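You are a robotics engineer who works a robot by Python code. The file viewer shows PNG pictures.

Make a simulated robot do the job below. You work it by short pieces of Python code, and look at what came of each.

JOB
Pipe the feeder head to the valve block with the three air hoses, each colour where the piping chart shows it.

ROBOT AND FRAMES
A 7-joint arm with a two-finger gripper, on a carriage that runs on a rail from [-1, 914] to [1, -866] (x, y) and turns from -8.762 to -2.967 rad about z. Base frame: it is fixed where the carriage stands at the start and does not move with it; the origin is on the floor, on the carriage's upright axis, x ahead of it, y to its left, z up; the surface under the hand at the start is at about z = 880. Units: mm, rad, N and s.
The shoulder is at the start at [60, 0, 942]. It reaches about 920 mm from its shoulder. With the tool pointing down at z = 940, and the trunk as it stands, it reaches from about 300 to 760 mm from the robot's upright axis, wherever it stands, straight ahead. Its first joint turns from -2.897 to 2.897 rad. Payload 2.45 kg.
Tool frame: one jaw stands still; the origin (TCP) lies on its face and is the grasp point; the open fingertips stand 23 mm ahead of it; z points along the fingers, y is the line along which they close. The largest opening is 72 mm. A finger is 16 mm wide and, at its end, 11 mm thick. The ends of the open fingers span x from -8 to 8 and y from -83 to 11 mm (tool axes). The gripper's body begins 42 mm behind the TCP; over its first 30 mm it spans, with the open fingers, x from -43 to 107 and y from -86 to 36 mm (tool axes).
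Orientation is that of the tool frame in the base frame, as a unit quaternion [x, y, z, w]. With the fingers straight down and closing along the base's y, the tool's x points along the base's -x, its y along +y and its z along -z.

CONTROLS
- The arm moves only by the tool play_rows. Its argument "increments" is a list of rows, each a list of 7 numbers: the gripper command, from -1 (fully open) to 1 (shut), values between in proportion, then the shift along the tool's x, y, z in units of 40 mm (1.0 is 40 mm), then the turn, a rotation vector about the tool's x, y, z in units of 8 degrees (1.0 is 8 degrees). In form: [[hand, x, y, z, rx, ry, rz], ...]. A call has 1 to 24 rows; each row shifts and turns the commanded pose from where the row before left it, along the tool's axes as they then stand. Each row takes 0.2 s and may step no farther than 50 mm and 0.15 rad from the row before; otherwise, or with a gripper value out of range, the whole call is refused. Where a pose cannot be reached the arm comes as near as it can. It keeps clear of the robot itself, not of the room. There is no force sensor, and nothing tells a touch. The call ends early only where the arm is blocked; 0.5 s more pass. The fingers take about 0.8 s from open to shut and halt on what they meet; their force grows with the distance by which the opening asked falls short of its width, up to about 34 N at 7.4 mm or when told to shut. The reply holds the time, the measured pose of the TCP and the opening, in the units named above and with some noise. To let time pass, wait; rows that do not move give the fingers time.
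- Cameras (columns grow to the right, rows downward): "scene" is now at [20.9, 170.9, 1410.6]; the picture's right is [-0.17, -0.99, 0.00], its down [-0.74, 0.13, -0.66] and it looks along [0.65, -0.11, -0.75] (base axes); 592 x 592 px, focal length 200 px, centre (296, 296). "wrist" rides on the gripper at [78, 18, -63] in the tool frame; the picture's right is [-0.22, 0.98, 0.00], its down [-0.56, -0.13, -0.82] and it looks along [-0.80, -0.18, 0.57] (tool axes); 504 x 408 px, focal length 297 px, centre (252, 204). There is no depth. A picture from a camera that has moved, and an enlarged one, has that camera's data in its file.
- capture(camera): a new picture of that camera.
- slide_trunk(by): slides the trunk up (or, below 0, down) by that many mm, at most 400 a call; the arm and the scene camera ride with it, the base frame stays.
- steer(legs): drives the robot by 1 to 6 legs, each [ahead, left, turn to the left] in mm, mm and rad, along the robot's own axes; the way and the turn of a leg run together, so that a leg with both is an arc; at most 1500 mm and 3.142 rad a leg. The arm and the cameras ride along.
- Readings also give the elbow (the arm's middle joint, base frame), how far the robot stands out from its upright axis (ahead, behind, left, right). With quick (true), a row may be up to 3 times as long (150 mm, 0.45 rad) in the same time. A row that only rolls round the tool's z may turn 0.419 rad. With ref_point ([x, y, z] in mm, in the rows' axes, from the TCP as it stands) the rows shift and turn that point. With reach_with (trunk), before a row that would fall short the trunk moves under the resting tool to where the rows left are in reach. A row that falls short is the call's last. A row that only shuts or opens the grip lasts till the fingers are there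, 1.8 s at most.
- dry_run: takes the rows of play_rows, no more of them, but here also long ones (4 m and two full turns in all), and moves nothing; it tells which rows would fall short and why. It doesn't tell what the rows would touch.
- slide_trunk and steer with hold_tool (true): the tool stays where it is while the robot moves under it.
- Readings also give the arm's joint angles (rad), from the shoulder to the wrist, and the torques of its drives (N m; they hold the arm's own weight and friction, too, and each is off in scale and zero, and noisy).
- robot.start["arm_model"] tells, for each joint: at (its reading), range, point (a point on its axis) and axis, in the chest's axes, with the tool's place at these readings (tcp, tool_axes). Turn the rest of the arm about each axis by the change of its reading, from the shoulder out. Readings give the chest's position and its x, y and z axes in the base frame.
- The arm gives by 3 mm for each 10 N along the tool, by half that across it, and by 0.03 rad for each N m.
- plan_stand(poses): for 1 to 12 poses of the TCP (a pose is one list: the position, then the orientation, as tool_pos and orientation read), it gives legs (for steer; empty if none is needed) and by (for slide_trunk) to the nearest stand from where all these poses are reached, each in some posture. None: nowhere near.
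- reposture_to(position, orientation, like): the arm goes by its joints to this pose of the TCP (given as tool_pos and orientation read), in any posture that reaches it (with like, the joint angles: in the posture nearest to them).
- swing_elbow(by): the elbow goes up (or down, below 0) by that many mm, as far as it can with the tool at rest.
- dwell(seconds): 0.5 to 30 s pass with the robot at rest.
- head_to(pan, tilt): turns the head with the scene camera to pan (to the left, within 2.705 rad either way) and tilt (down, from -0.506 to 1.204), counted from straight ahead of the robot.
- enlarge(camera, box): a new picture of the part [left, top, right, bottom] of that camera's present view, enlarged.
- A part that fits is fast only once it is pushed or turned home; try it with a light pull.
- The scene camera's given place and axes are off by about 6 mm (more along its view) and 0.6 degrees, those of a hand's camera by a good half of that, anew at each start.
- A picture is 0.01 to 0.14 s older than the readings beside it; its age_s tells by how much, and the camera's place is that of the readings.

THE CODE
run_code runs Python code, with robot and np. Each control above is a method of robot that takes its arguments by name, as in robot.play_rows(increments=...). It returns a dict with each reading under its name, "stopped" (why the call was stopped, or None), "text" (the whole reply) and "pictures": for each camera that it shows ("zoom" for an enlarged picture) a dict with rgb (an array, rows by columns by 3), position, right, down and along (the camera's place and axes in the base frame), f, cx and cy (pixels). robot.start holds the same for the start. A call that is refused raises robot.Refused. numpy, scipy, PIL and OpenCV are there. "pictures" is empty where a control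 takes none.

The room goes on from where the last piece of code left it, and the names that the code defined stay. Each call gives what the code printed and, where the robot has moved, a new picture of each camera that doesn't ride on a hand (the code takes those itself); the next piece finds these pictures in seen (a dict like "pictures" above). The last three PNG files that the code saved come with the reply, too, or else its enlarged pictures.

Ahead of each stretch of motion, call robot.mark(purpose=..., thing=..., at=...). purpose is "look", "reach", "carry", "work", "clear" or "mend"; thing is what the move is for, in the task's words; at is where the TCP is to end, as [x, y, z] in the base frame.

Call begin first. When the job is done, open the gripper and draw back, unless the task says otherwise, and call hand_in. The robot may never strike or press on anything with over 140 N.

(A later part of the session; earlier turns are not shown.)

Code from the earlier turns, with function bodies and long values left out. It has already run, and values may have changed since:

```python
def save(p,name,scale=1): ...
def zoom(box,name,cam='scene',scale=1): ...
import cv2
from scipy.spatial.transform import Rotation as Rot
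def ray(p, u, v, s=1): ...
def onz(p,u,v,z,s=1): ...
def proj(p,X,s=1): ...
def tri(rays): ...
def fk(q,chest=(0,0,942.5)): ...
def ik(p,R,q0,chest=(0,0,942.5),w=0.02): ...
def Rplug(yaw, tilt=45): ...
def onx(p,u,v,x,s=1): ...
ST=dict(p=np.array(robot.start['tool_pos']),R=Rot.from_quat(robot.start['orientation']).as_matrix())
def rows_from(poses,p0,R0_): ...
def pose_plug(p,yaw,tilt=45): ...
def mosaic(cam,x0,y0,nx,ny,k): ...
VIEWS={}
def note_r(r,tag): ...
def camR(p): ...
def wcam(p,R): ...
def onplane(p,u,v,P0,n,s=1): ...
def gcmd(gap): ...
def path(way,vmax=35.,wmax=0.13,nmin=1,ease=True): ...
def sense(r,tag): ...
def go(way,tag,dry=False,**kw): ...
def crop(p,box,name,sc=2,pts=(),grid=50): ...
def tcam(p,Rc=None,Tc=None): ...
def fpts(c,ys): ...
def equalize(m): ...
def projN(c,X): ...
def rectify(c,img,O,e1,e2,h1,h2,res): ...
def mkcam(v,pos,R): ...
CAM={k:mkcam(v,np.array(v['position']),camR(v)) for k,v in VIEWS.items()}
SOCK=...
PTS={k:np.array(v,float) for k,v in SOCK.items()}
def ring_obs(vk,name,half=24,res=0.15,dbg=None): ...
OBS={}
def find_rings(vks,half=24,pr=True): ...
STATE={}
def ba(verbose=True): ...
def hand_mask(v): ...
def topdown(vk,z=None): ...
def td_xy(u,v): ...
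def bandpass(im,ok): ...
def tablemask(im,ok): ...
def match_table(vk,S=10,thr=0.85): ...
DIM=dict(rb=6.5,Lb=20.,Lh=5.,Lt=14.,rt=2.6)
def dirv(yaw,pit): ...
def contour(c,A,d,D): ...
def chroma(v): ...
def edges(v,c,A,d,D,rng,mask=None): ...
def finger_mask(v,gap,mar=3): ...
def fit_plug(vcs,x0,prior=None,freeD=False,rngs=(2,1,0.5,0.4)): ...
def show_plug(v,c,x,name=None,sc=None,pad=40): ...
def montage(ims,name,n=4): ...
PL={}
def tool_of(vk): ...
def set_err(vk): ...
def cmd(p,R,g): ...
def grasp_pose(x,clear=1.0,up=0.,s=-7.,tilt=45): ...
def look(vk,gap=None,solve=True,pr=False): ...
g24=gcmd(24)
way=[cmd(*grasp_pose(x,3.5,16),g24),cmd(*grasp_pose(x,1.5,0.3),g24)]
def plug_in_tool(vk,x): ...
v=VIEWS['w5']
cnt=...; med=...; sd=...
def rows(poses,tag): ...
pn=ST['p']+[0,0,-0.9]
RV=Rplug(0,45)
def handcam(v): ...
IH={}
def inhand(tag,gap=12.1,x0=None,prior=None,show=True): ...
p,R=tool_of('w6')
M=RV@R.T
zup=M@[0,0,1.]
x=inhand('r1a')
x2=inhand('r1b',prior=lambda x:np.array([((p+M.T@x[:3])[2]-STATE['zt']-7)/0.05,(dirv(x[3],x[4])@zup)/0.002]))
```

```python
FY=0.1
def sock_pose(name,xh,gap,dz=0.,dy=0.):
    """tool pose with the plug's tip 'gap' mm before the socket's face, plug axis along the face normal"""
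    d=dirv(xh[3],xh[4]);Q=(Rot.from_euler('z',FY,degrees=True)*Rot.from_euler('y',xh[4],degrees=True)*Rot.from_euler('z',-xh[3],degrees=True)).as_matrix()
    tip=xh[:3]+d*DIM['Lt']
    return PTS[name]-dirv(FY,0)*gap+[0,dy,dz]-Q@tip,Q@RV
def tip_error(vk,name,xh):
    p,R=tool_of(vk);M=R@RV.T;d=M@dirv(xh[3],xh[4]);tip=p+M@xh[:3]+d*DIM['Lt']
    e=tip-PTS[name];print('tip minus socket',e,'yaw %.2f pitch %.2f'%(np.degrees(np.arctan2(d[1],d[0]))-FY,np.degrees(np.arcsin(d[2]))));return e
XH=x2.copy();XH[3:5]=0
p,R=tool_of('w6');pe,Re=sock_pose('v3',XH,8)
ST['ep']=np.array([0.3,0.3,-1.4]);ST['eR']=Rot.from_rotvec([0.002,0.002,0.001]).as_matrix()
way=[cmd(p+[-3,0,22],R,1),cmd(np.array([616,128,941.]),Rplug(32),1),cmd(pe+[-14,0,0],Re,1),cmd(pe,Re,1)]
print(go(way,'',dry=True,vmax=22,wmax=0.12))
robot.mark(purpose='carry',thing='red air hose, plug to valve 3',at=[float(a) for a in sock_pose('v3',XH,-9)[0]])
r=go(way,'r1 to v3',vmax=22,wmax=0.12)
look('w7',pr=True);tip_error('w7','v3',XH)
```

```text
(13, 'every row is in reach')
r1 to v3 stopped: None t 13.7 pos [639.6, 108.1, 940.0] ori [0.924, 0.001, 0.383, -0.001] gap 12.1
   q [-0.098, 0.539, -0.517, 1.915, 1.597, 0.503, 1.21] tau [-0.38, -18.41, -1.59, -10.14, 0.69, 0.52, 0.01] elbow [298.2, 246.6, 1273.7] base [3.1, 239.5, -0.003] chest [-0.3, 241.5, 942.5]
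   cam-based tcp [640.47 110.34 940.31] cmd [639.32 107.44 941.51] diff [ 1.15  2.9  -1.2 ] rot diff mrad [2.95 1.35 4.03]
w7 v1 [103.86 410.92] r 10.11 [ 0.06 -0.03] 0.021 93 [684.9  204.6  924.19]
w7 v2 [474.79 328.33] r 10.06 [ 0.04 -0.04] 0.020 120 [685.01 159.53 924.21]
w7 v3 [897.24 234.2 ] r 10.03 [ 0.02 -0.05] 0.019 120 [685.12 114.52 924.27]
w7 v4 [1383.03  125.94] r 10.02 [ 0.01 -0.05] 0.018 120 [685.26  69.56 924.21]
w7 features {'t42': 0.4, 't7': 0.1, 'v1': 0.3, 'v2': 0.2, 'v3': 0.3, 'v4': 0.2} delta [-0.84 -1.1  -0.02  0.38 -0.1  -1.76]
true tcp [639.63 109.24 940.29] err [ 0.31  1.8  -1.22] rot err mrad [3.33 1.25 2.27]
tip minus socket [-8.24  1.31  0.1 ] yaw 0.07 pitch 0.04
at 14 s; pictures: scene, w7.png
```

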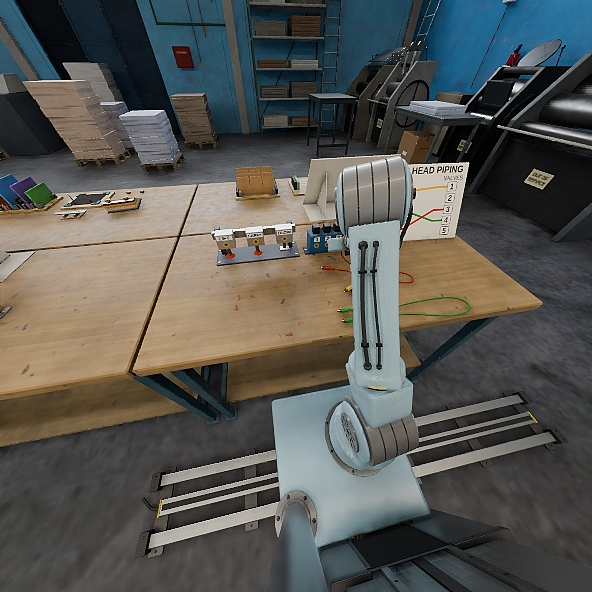

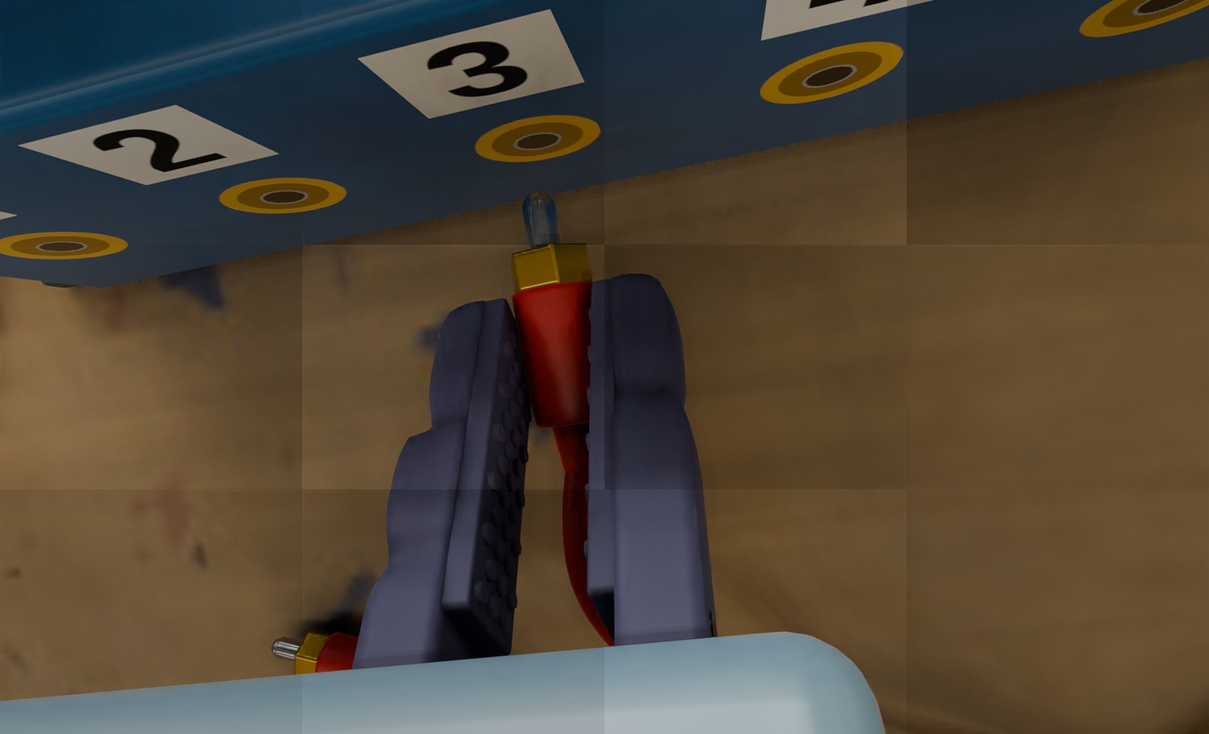

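```python
def solve_shift(tagA,tagB):
    a=chroma(IH[tagA][0]);b=chroma(IH[tagB][0])
    out=[]
    for (x0,y0,x1,y1) in ((120,290,300,350),(170,640,290,700)):
        m=cv2.matchTemplate(b[y0-15:y1+15,x0-15:x1+15],a[y0:y1,x0:x1],cv2.TM_CCOEFF_NORMED);j,i=np.unravel_index(m.argmax(),m.shape);out.append((int(i-15),int(j-15),round(float(m.max()),2)))
    print('shift px (15/mm)',out)
inhand('r1c',x0=XH[:5],prior=lambda x:np.array([(x[2]-XH[2])/0.05,x[4]/0.1]),show=False);solve_shift('r1b','r1c')
pe,Re=sock_pose('v3',XH,0.5)
r=go([cmd(sock_pose('v3',XH,4)[0],Re,1),cmd(pe,Re,1)],'r1 mouth',vmax=4)
look('w8');tip_error('w8','v3',XH)
zoom([170,40,275,125],'a.png','wrist',2);
```

```text
r1c in hand [ 22.77   7.19 -15.97  -2.58   0.06] sd [0.05 0.1  0.05 0.53 0.12] 0.73 [23] tip [ 37.75   6.51 -15.96]
shift px (15/mm) [(0, 0, 0.93), (1, -1, 0.93)]
r1 mouth stopped: None t 14.7 pos [648.6, 107.7, 939.7] ori [0.924, 0.0, 0.383, 0.0] gap 12.1
   q [-0.093, 0.555, -0.513, 1.885, 1.567, 0.504, 1.246] tau [-0.61, -18.29, -1.62, -11.12, 0.86, 0.5, 0.02] elbow [301.9, 247.0, 1268.7] base [3.1, 239.5, -0.003] chest [-0.2, 241.6, 942.5]
   cam-based tcp [648.03 108.97 939.72] cmd [647.06 106.2  941.45] diff [ 0.97  2.77 -1.73] rot diff mrad [4.53 1.09 4.79]
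w8 features {'t42': 0.3, 't7': 0.2, 'v1': 0.1, 'v2': 0.1, 'v4': 0.1, 'v5': 0.1} delta [-0.4  -0.97  0.29  0.3   0.16 -0.07]
true tcp [647.63 108.   940.  ] err [ 0.57  1.8  -1.45] rot err mrad [4.83 1.25 4.72]
tip minus socket [-0.36 -0.04 -0.29] yaw 0.14 pitch 0.00
at 15 s; pictures: scene, w8.png, a.png
```

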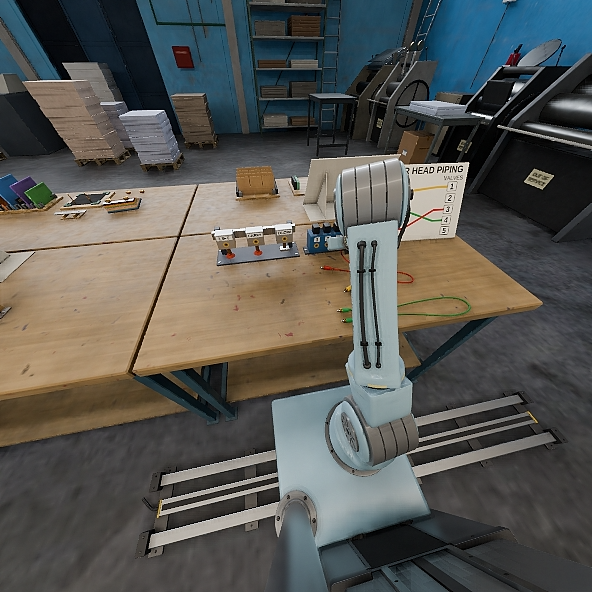

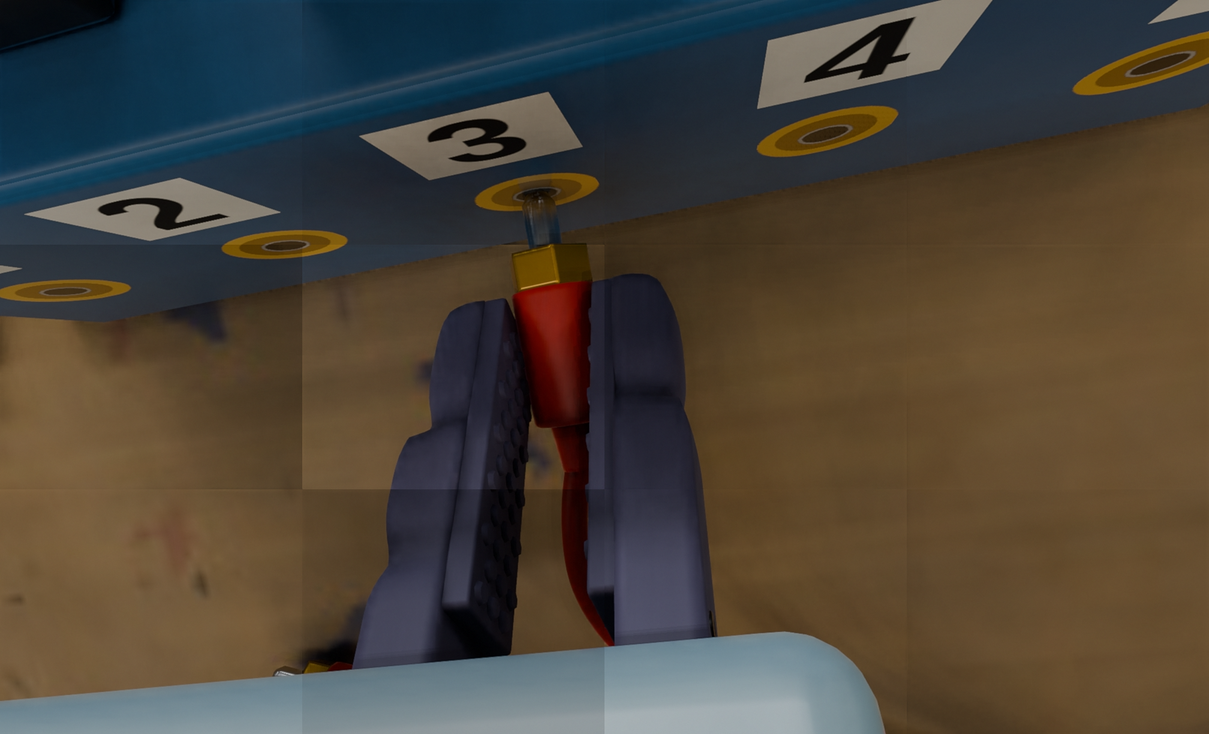

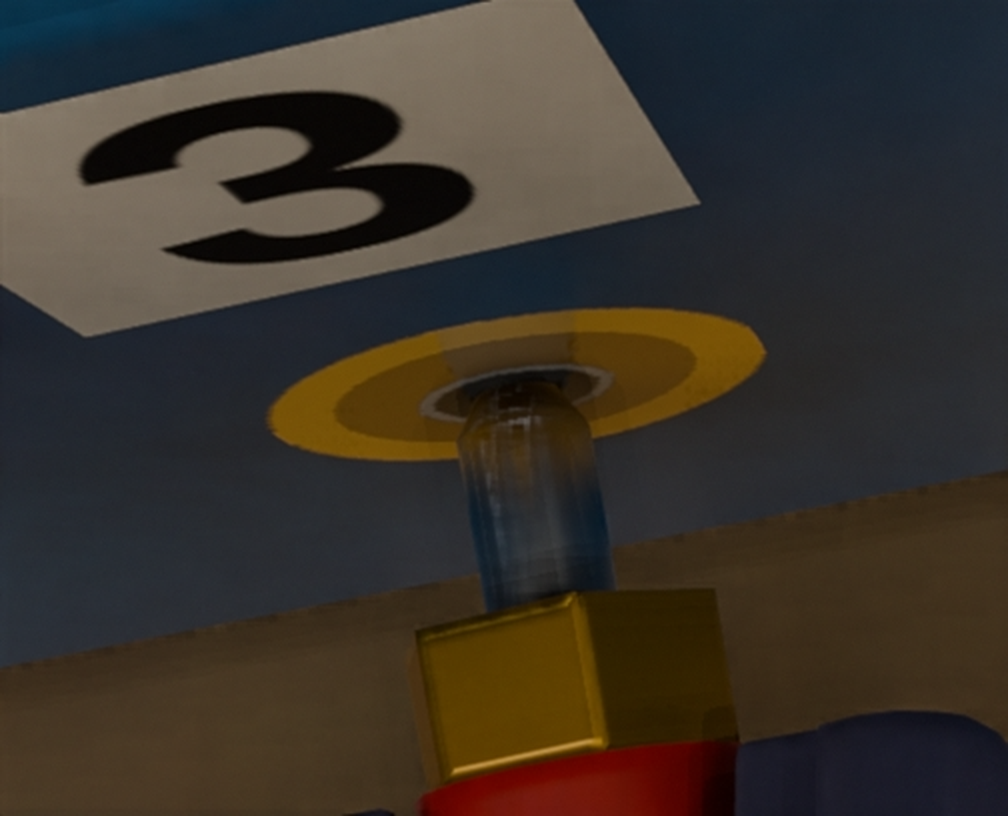

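```python
def force(r,r0):
    q=np.array(r['joint angles']);p,R,pts=fk(q);P=p+R@np.array([8,-6,30.]);J=[]
    for i in range(7):
        q2=q.copy();q2[i]+=1e-4;p2,R2,_=fk(q2);J.append((p2+R2@np.array([8,-6,30.])-P)/1e-4/1000)
    dt=np.array(r['joint torques'])-np.array(r0['joint torques']);w=np.array([1,1,1,1,3,3,3.])
    F=np.linalg.lstsq(np.array(J)*w[:,None],dt*w,rcond=None)[0];print('force by the hand about',F);return F
r_free=r;EP_free=ST['ep'].copy()
robot.mark(purpose='work',thing='red air hose, push plug home in valve 3',at=[float(a) for a in sock_pose('v3',XH,-9)[0]])
pe,Re=sock_pose('v3',XH,-11.5)
r=go([(pe-ST['ep'],ST['R'],1)],'r1 push',vmax=3)
force(r,r_free)
look('w9');tip_error('w9','v3',XH)
zoom([170,70,275,155],'a.png','wrist',2);
```

```text
r1 push stopped: None t 16.1 pos [655.4, 108.2, 939.3] ori [0.925, 0.0, 0.38, -0.001] gap 12.1
   q [-0.091, 0.569, -0.511, 1.855, 1.525, 0.506, 1.295] tau [-1.17, -18.46, -1.16, -15.0, 1.55, 0.49, 0.06] elbow [307.4, 249.4, 1265.3] base [3.1, 239.5, -0.003] chest [-0.7, 241.6, 942.5]
   cam-based tcp [656.14 108.9  940.28] cmd [658.91 106.38 941.75] diff [-2.76  2.52 -1.47] rot diff mrad [5.93 4.71 6.33]
force by the hand about [11.14 -1.58 -0.16]
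w9 features {'t42': 0.2, 't7': 0.2, 'v1': 0.7, 'v2': 0.3, 'v4': 0.1, 'v5': 0.0} delta [-1.5  -0.82 -0.14  0.32  0.15 -0.03]
true tcp [654.65 108.08 940.15] err [-4.26  1.7  -1.61] rot err mrad [6.25 4.86 6.3 ]
tip minus socket [ 6.33  0.04 -0.37] yaw 0.23 pitch -0.21
at 16 s; pictures: scene, w9.png, a.png
```

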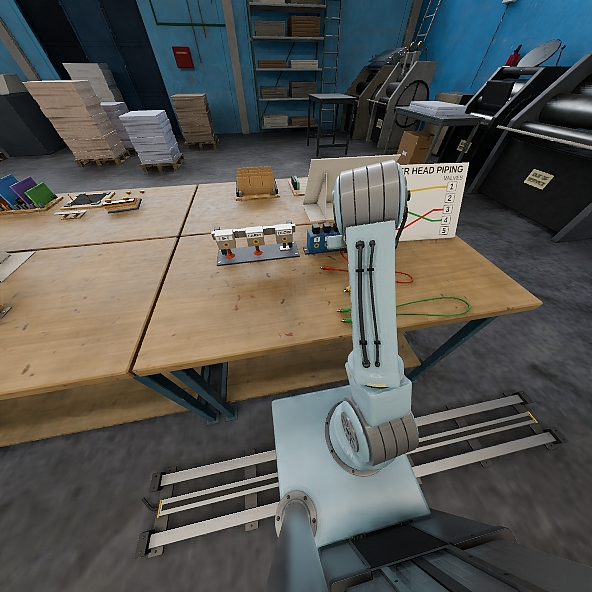

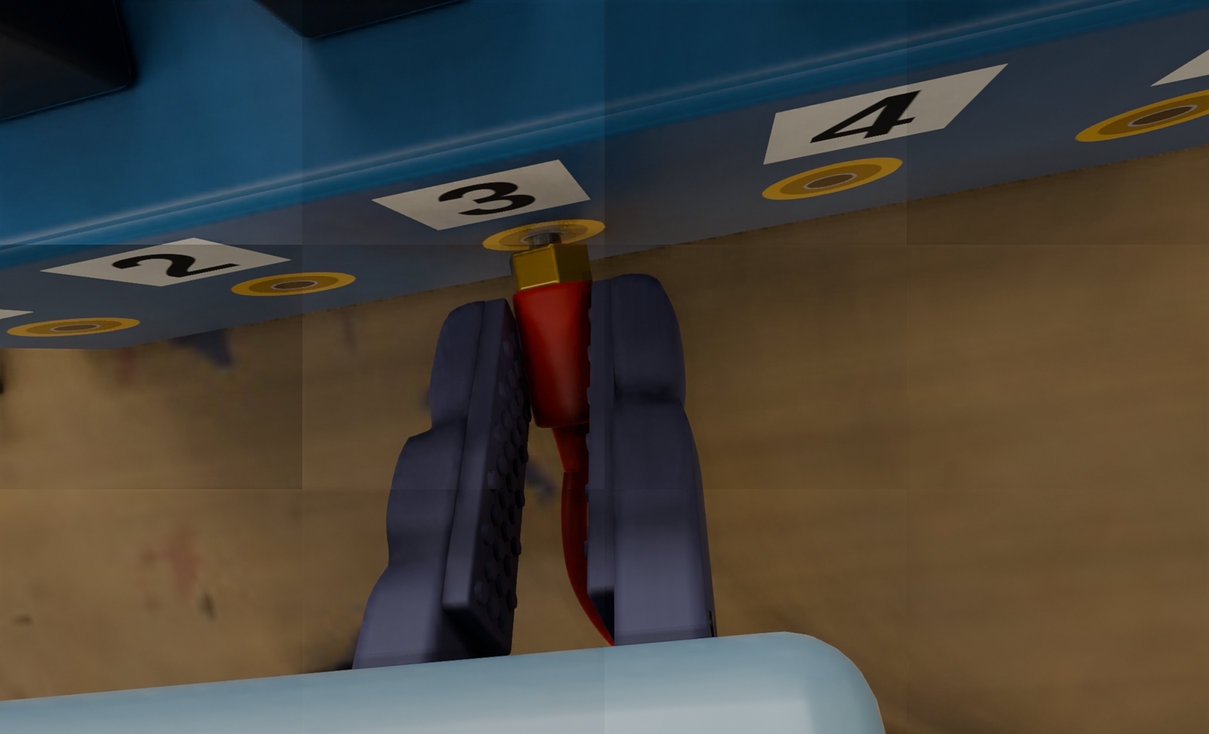

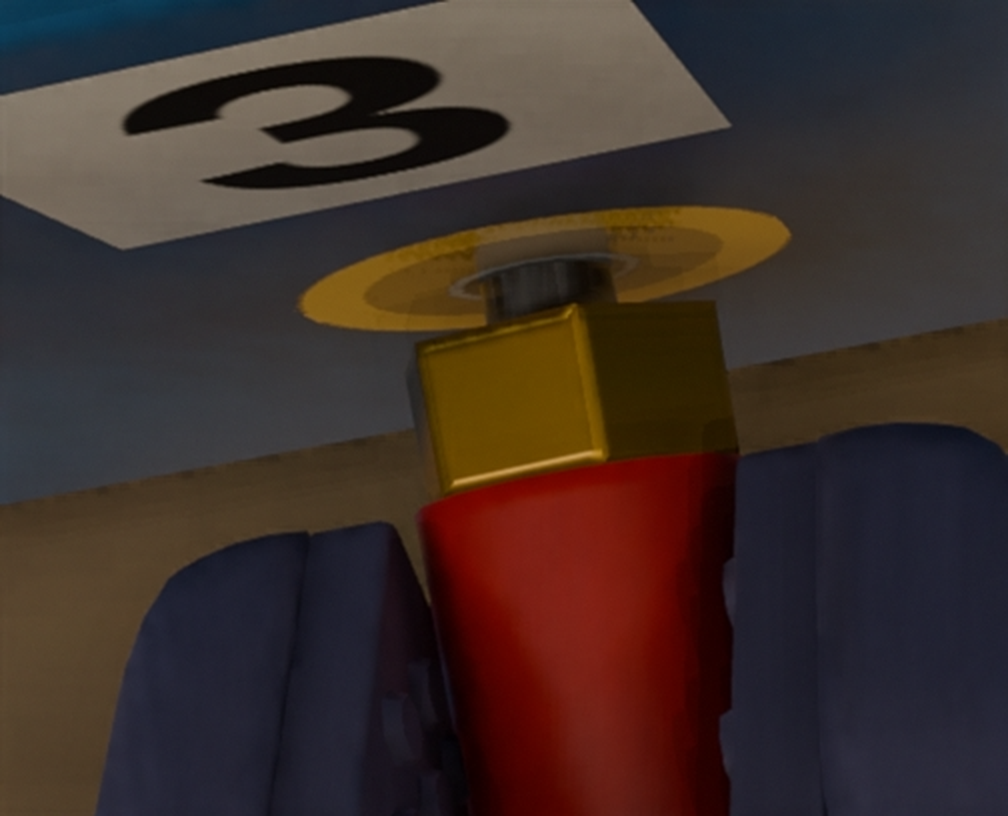

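```python
r=go([(ST['p']+[5.5,0,0],ST['R'],1)],'r1 push2',vmax=3)
force(r,r_free)
look('w10');tip_error('w10','v3',XH)
zoom([170,70,275,155],'a.png','wrist',2);
```

```text
r1 push2 stopped: None t 16.8 pos [657.7, 108.0, 940.3] ori [0.925, 0.001, 0.379, -0.001] gap 12.1
   q [-0.091, 0.576, -0.511, 1.843, 1.501, 0.506, 1.321] tau [-1.81, -18.48, -0.9, -18.04, 2.14, 0.64, 0.08] elbow [310.6, 243.6, 1261.7] base [3.1, 239.5, -0.003] chest [-0.4, 241.3, 942.4]
   cam-based tcp [656.88 109.16 939.52] cmd [664.41 106.38 941.75] diff [-7.53  2.78 -2.23] rot diff mrad [ 4.6  10.39  6.38]
force by the hand about [20.04 -2.41 -0.26]
w10 features {'t28': 0.2, 't42': 0.2, 't7': 0.4, 'v2': 0.3, 'v4': 0.3, 'v5': 0.3} delta [ 0.5  -0.87  0.72 -0.01 -0.4   0.09]
true tcp [657.37 108.29 940.24] err [-7.03  1.91 -1.51] rot err mrad [ 4.59 10.    6.47]
tip minus socket [ 9.02  0.13 -0.41] yaw 0.24 pitch -0.50
at 17 s; pictures: scene, w10.png, a.png
```

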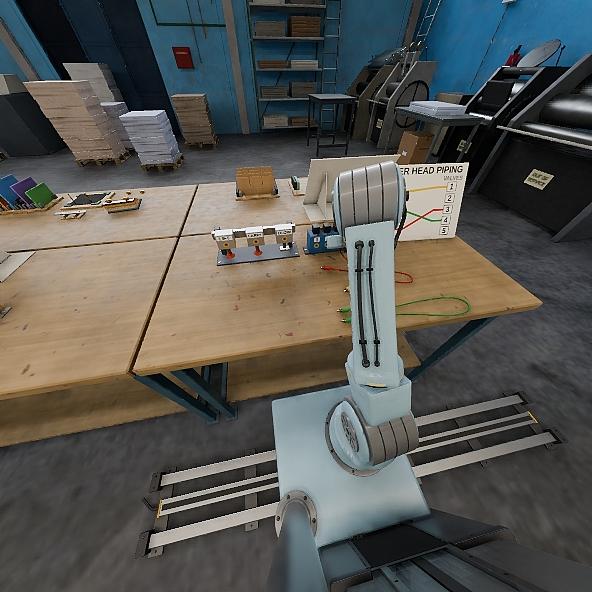

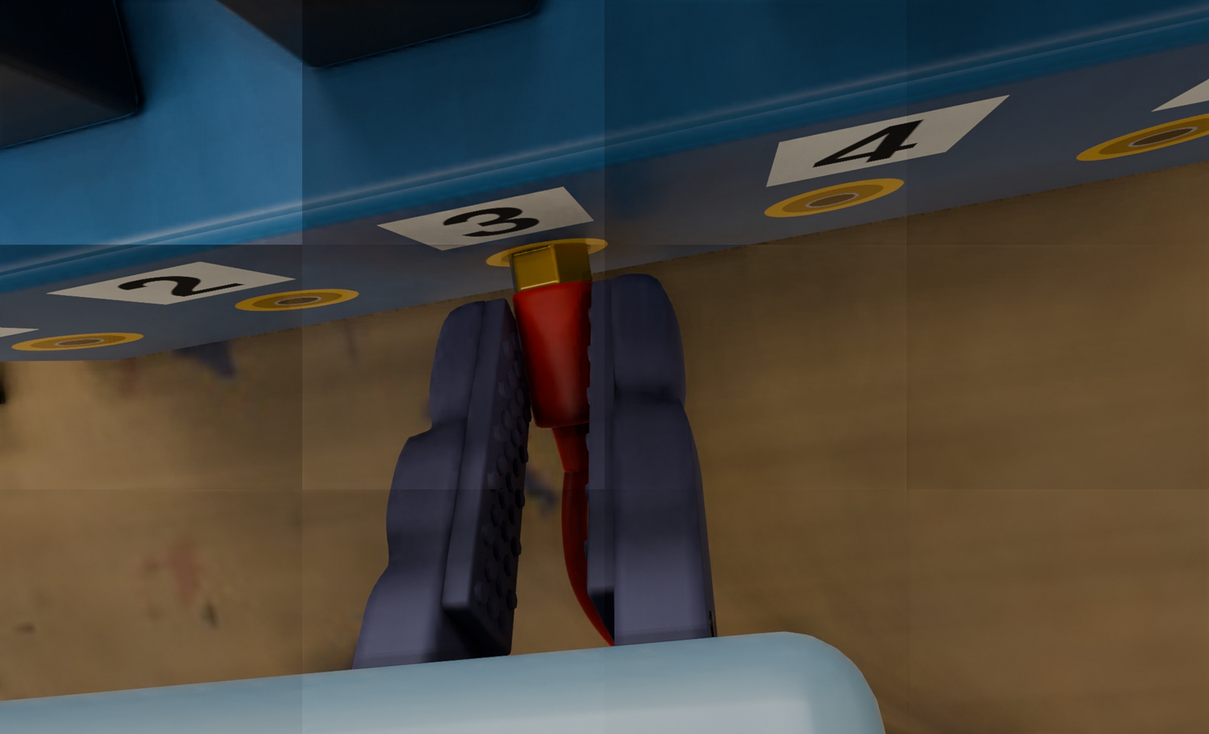

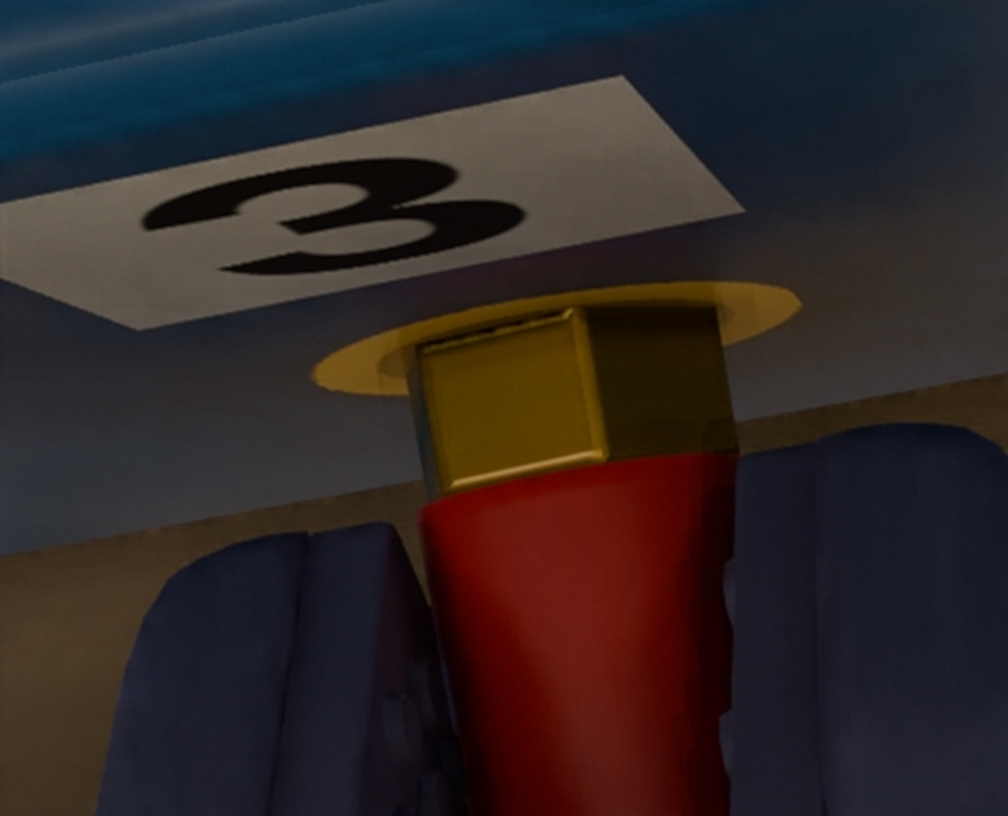

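```python
robot.mark(purpose='work',thing='red air hose, light pull on the plug in valve 3',at=[657,108,940])
r=go([(ST['p']+[-10,0,0],ST['R'],1)],'r1 pull',vmax=5)
force(r,r_free)
look('w11');tip_error('w11','v3',XH)
zoom([170,70,275,155],'a.png','wrist',2);
```

```text
r1 pull stopped: None t 17.6 pos [657.5, 108.2, 940.0] ori [0.924, 0.0, 0.383, 0.001] gap 12.1
   q [-0.093, 0.569, -0.51, 1.857, 1.55, 0.499, 1.279] tau [-0.78, -20.31, -1.61, -7.47, 0.06, 0.35, 0.07] elbow [308.9, 247.1, 1264.7] base [3.1, 239.5, -0.003] chest [0.6, 240.4, 942.3]
   cam-based tcp [657.45 108.44 939.84] cmd [654.41 106.38 941.75] diff [ 3.04  2.06 -1.92] rot diff mrad [ 0.96 -0.71  2.94]
force by the hand about [-14.4    2.74   3.31]
w11 features {'t28': 0.6, 't42': 0.7, 't69': 0.7, 't7': 0.5, 'v2': 0.4, 'v4': 0.1, 'v5': 0.4} delta [-0.25  0.01  0.15  2.04  0.97 -0.2 ]
true tcp [657.19 108.45 939.98] err [ 2.79  2.07 -1.77] rot err mrad [3.   0.25 2.73]
tip minus socket [ 8.99  0.17 -0.36] yaw 0.03 pitch 0.06
at 18 s; pictures: scene, w11.png, a.png
```

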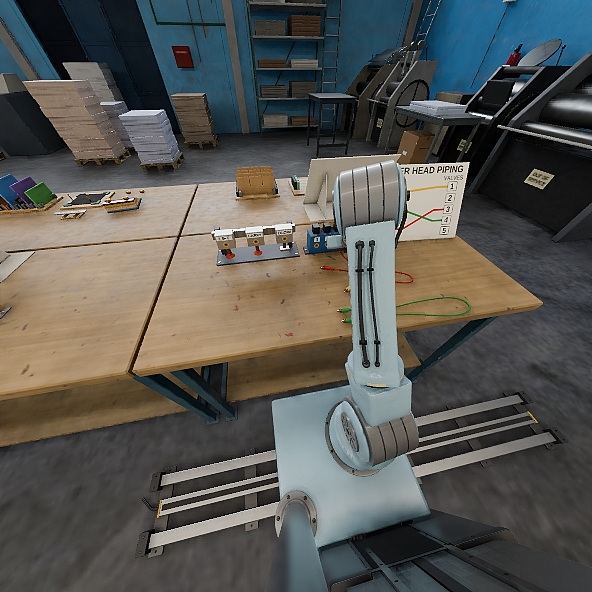

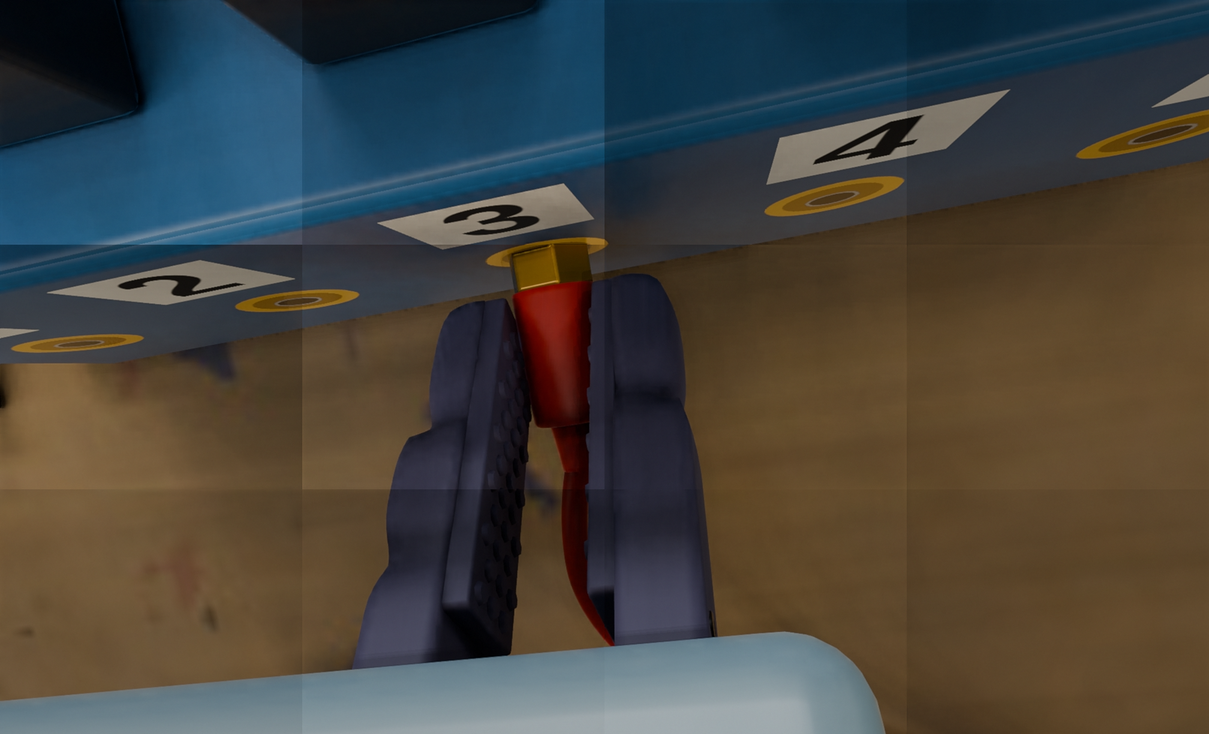

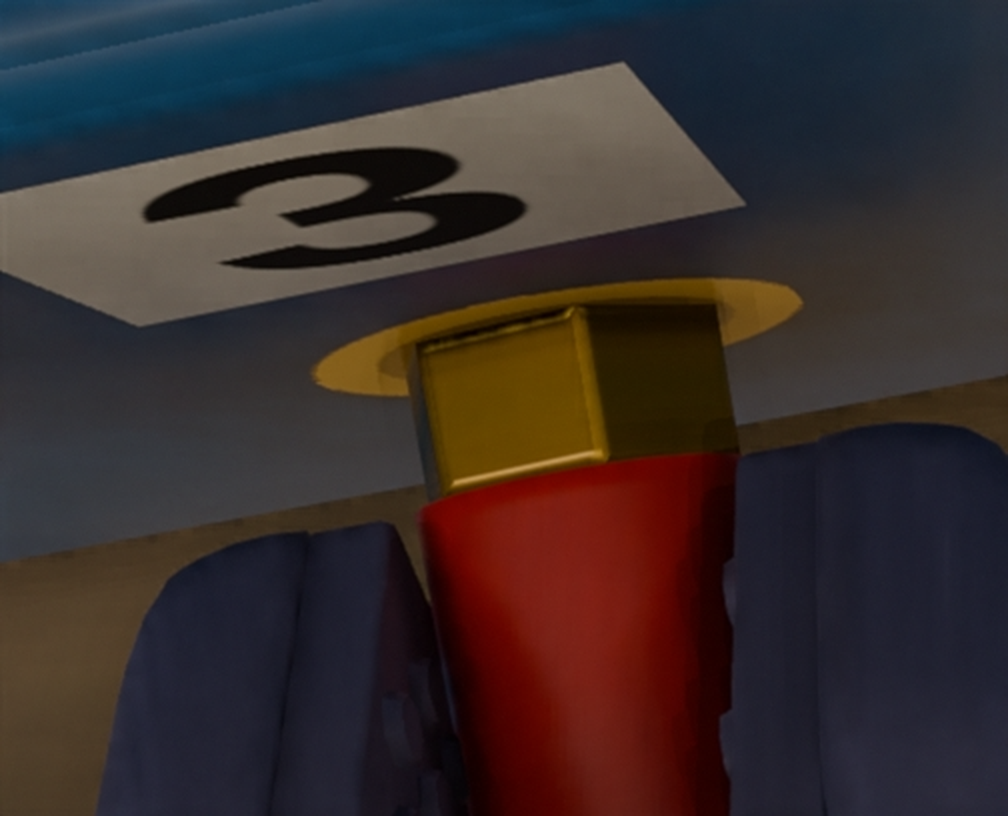

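```python
def scene_look(vk,x0=270,y0=215,nx=2,ny=2,ref='s4',sc=1.0):
    v=VIEWS[vk]=mosaic('scene',x0,y0,nx,ny,6);c=CAM[ref]
    CAM[vk]=mkcam(v,c['position'].copy(),np.c_[c['right'],c['down'],c['along']])
    for it in range(2):
        match_table(vk);find_rings([vk],16,pr=False);ba(False)
    print(vk,'features',sum(k==vk for k,n in STATE['res']),STATE[vk]);save(v,vk+'.png',sc)
def table_prior(x): return np.array([(x[2]-STATE['zt']-7)/0.1,x[4]/0.3])
scene_look('s11')
x,sd,med,cnt=fit_plug([(VIEWS['s11'],CAM['s11'],None)],PL['r2'][:5],prior=table_prior,rngs=(4,3,2,1,1));print(x,sd,med,cnt);show_plug(VIEWS['s11'],CAM['s11'],x,'a.png');PL['r2n']=x
```

```text
s11 features 36 [-0.3   0.01  0.09  0.14  0.13  0.09]
[588.23 196.14 886.34  70.35  -0.03   6.75  15.     2.7 ] [0.17 0.16 0.1  0.74 0.3  0.   0.   0.  ] 0.39399448249178215 [44]
at 18 s; pictures: s11.png, a.png
```

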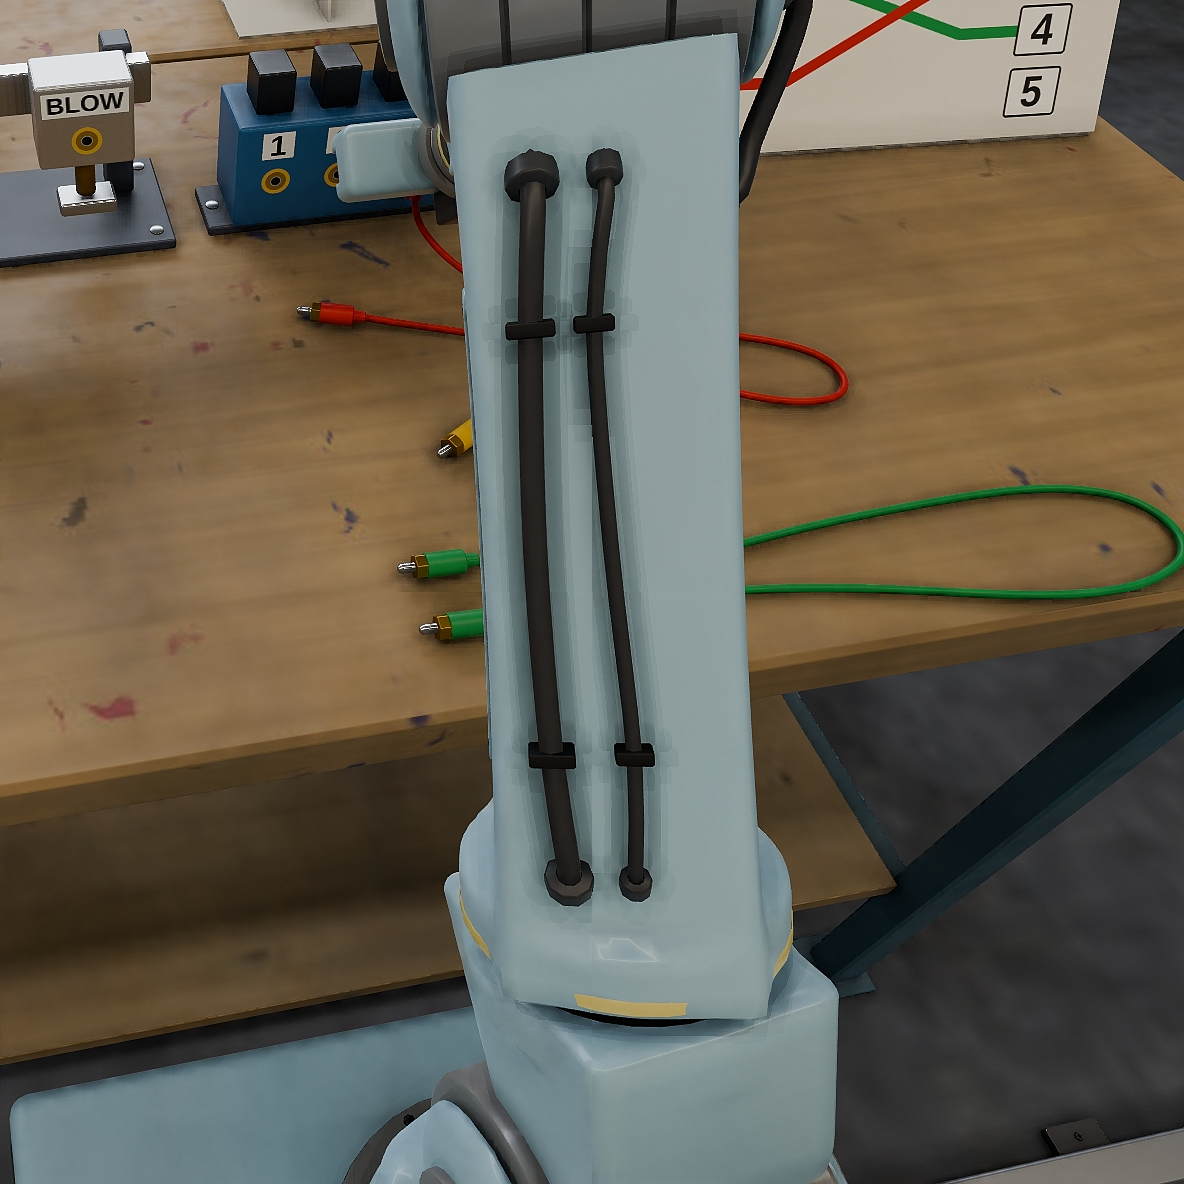

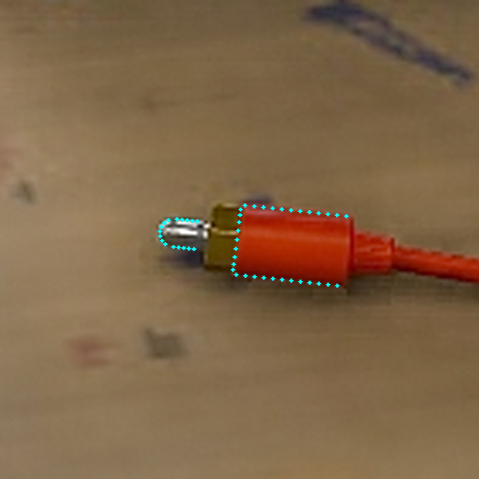

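```python
def release(thing,gap=24,dx=2.2):
    p=ST['p']+[dx,0,0];R=ST['R'];g=gcmd(gap)
    robot.mark(purpose='clear',thing=thing,at=[float(a) for a in p+[-14,-3,28]])
    poses=[(p,R,g),(p,R,g),(p+[0,-2.5,1],R,g),(p+[-4,-3,12],R,g)]
    r=robot.play_rows(increments=rows_from(poses,ST['p'],ST['R']));ST['p'],ST['R'],ST['g']=poses[-1]
    print('release',r['stopped'],r['finger_gap'],r['tool_pos']);return r
ST['ep']=np.array([0.3,0.8,-1.4]);ST['eR']=Rot.from_rotvec([0.004,0.001,0.002]).as_matrix()
x=PL['r2n']
release('red air hose, plug in valve 3')
way=[(ST['p']+[-12,0,20],ST['R'],g24),cmd((604,140,965),Rplug(36),g24),cmd(*grasp_pose(x,4,40),g24),cmd(*grasp_pose(x,3.5,16),g24)]
print(go(way,'',dry=True,vmax=25,wmax=0.13))
robot.mark(purpose='reach',thing='red air hose, second plug',at=[float(a) for a in grasp_pose(x)[0]])
r=go(way,'to r2',vmax=25,wmax=0.13)
look('w12')
def refit(vk,x,gap=23.6,rngs=(2,1,0.5,0.4)):
    v=VIEWS[vk];x,sd,med,cnt=fit_plug([(v,CAM[vk],finger_mask(v,gap))],x[:5],prior=table_prior,rngs=rngs);print('plug',x[:5],sd[:5],med,cnt);show_plug(v,CAM[vk],x,'a.png');return x
x=refit('w12',x)
```

```text
release None 23.4 [652.1, 105.6, 953.1]
(13, 'every row is in reach')
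to r2 stopped: None t 22.4 pos [591.8, 171.5, 917.9] ori [0.757, 0.53, 0.312, -0.219] gap 23.4
   q [0.236, 0.63, -0.197, 1.738, 0.656, 1.344, 0.504] tau [-0.27, -19.45, -0.18, -9.82, 0.74, 0.8, 0.05] elbow [318.3, 171.4, 1248.9] base [3.1, 239.5, -0.003] chest [0.9, 239.6, 941.5]
   cam-based tcp [590.19 171.79 919.13] cmd [590.11 170.23 919.65] diff [ 0.08  1.55 -0.52] rot diff mrad [0.94 1.85 0.63]
w12 features {'t22': 0.5, 't3': 0.5, 't4': 0.4} delta [ 0.34  0.36 -0.9  -0.02 -0.12 -0.53]
true tcp [590.53 172.15 918.22] err [ 0.42  1.92 -1.43] rot err mrad [0.92 1.73 0.11]
plug [588.01 195.99 886.54  70.55   0.32] [0.03 0.04 0.11 0.15 0.37] 0.3693813468942109 [35]
at 22 s; pictures: scene, w12.png, a.png
```

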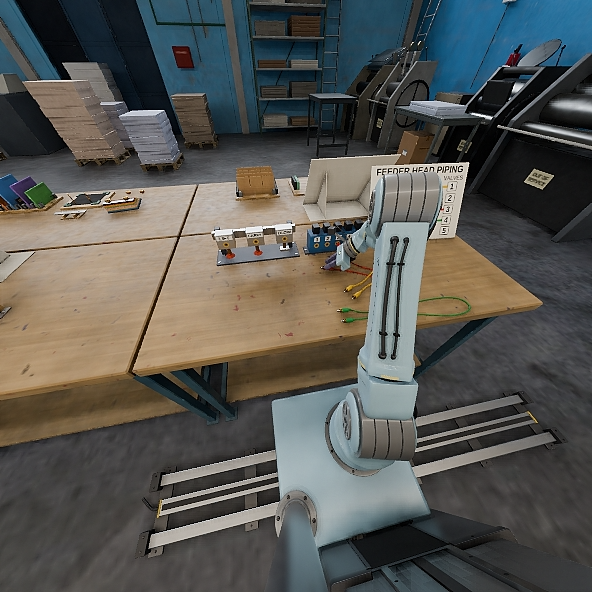

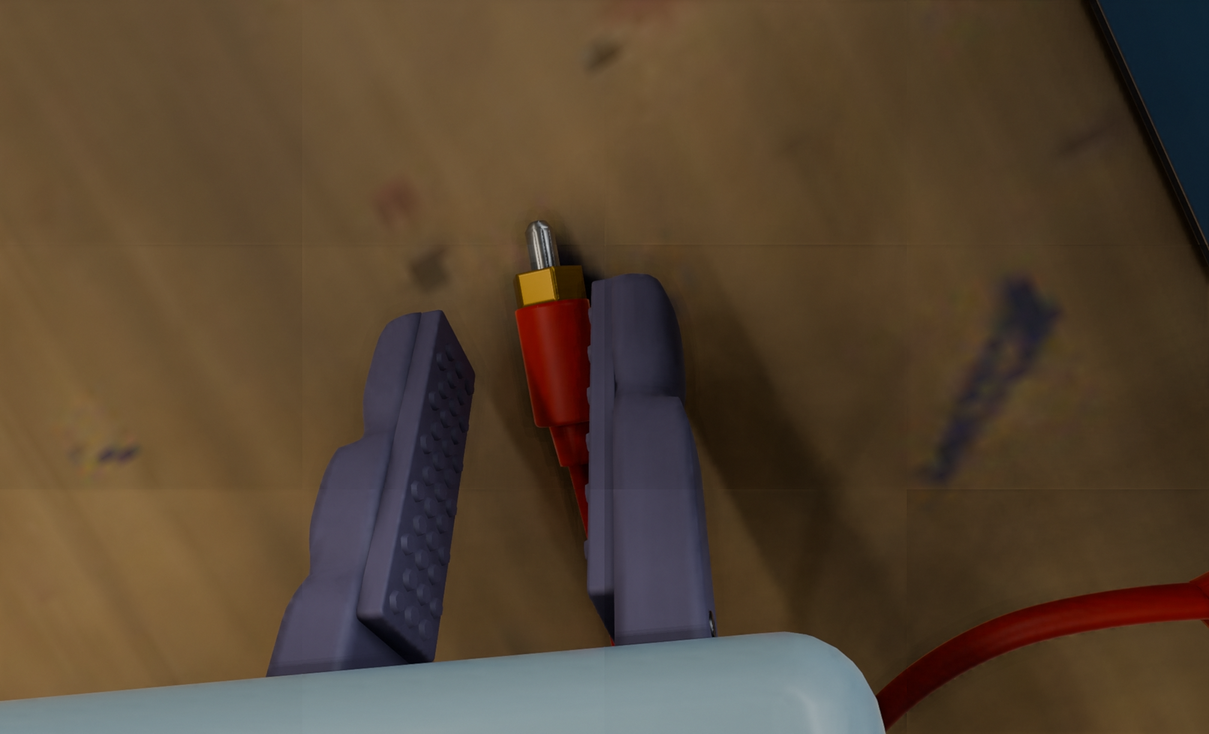

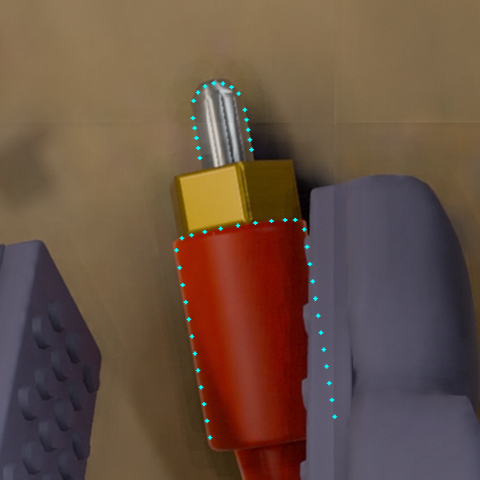

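```python
def descend_close(x,tag,up=0.1):
    ps=path([(ST['p'],ST['R'],ST['g']),cmd(*grasp_pose(x,2.5,6),ST['g']),cmd(*grasp_pose(x,0.8,up),ST['g'])],vmax=8)
    pe,Re,_=ps[-1];ps+=[(pe,Re,ST['g']),(pe,Re,1.)]
    return rows(ps,tag)
def measure_grip(vk,tag,gap):
    p,R=tool_of(vk);M=RV@R.T;zup=M@[0,0,1.]
    print('corner height',(p+R@[-8,0,23])[2]-STATE['zt'],'zt',STATE['zt'])
    x0=[22.5,6.4,STATE['zt']+7-p[2],0,0]
    xf=inhand(tag+'free',gap,x0,prior=lambda x:np.array([(x[1]-6.45)/0.1,x[3]/0.2]),show=False)
    xh=inhand(tag,gap,x0,prior=lambda x:np.array([((p+M.T@x[:3])[2]-STATE['zt']-7)/0.05,(dirv(x[3],x[4])@zup)/0.002,x[3]/0.2]))
    return xh
r=descend_close(x,'r2 grip')
look('w13');XH=measure_grip('w13','r2',r['finger_gap']);solve_shift('r1b','r2')
```

```text
r2 grip stopped: None t 24.2 pos [588.1, 170.1, 903.4] ori [0.755, 0.534, 0.31, -0.221] gap 12.5
   q [0.244, 0.651, -0.19, 1.751, 0.672, 1.328, 0.473] tau [-0.67, -20.26, -0.03, -8.99, 0.8, 0.69, 0.05] elbow [325.1, 169.0, 1241.0] base [3.1, 239.5, -0.003] chest [0.9, 239.6, 941.5]
   cam-based tcp [587.19 171.09 903.33] cmd [587.31 169.87 903.95] diff [-0.12  1.22 -0.62] rot diff mrad [-0.63  2.92  2.35]
w13 features {'t22': 0.1, 't3': 0.3, 't4': 0.3} delta [ 0.75 -0.25  0.4  -0.04 -0.15 -0.11]
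true tcp [587.94 170.85 903.73] err [ 0.63  0.98 -0.23] rot err mrad [-0.68  2.76  2.24]
corner height 2.243179131449665 zt 879.5434068623541
r2free in hand [ 23.31   6.38 -16.99  -0.1   -4.96] sd [0.14 0.12 0.53 0.2  0.86] 0.75 [20] tip [ 38.26   6.36 -18.28]
r2 in hand [ 23.57   6.29 -17.14  -0.05   0.12] sd [0.03 0.06 0.05 0.17 0.11] 0.49 [21] tip [ 38.57   6.28 -17.11]
shift px (15/mm) [(-2, -15, 0.86), (2, -15, 0.96)]
at 24 s; pictures: scene, w13.png, ih.png
```

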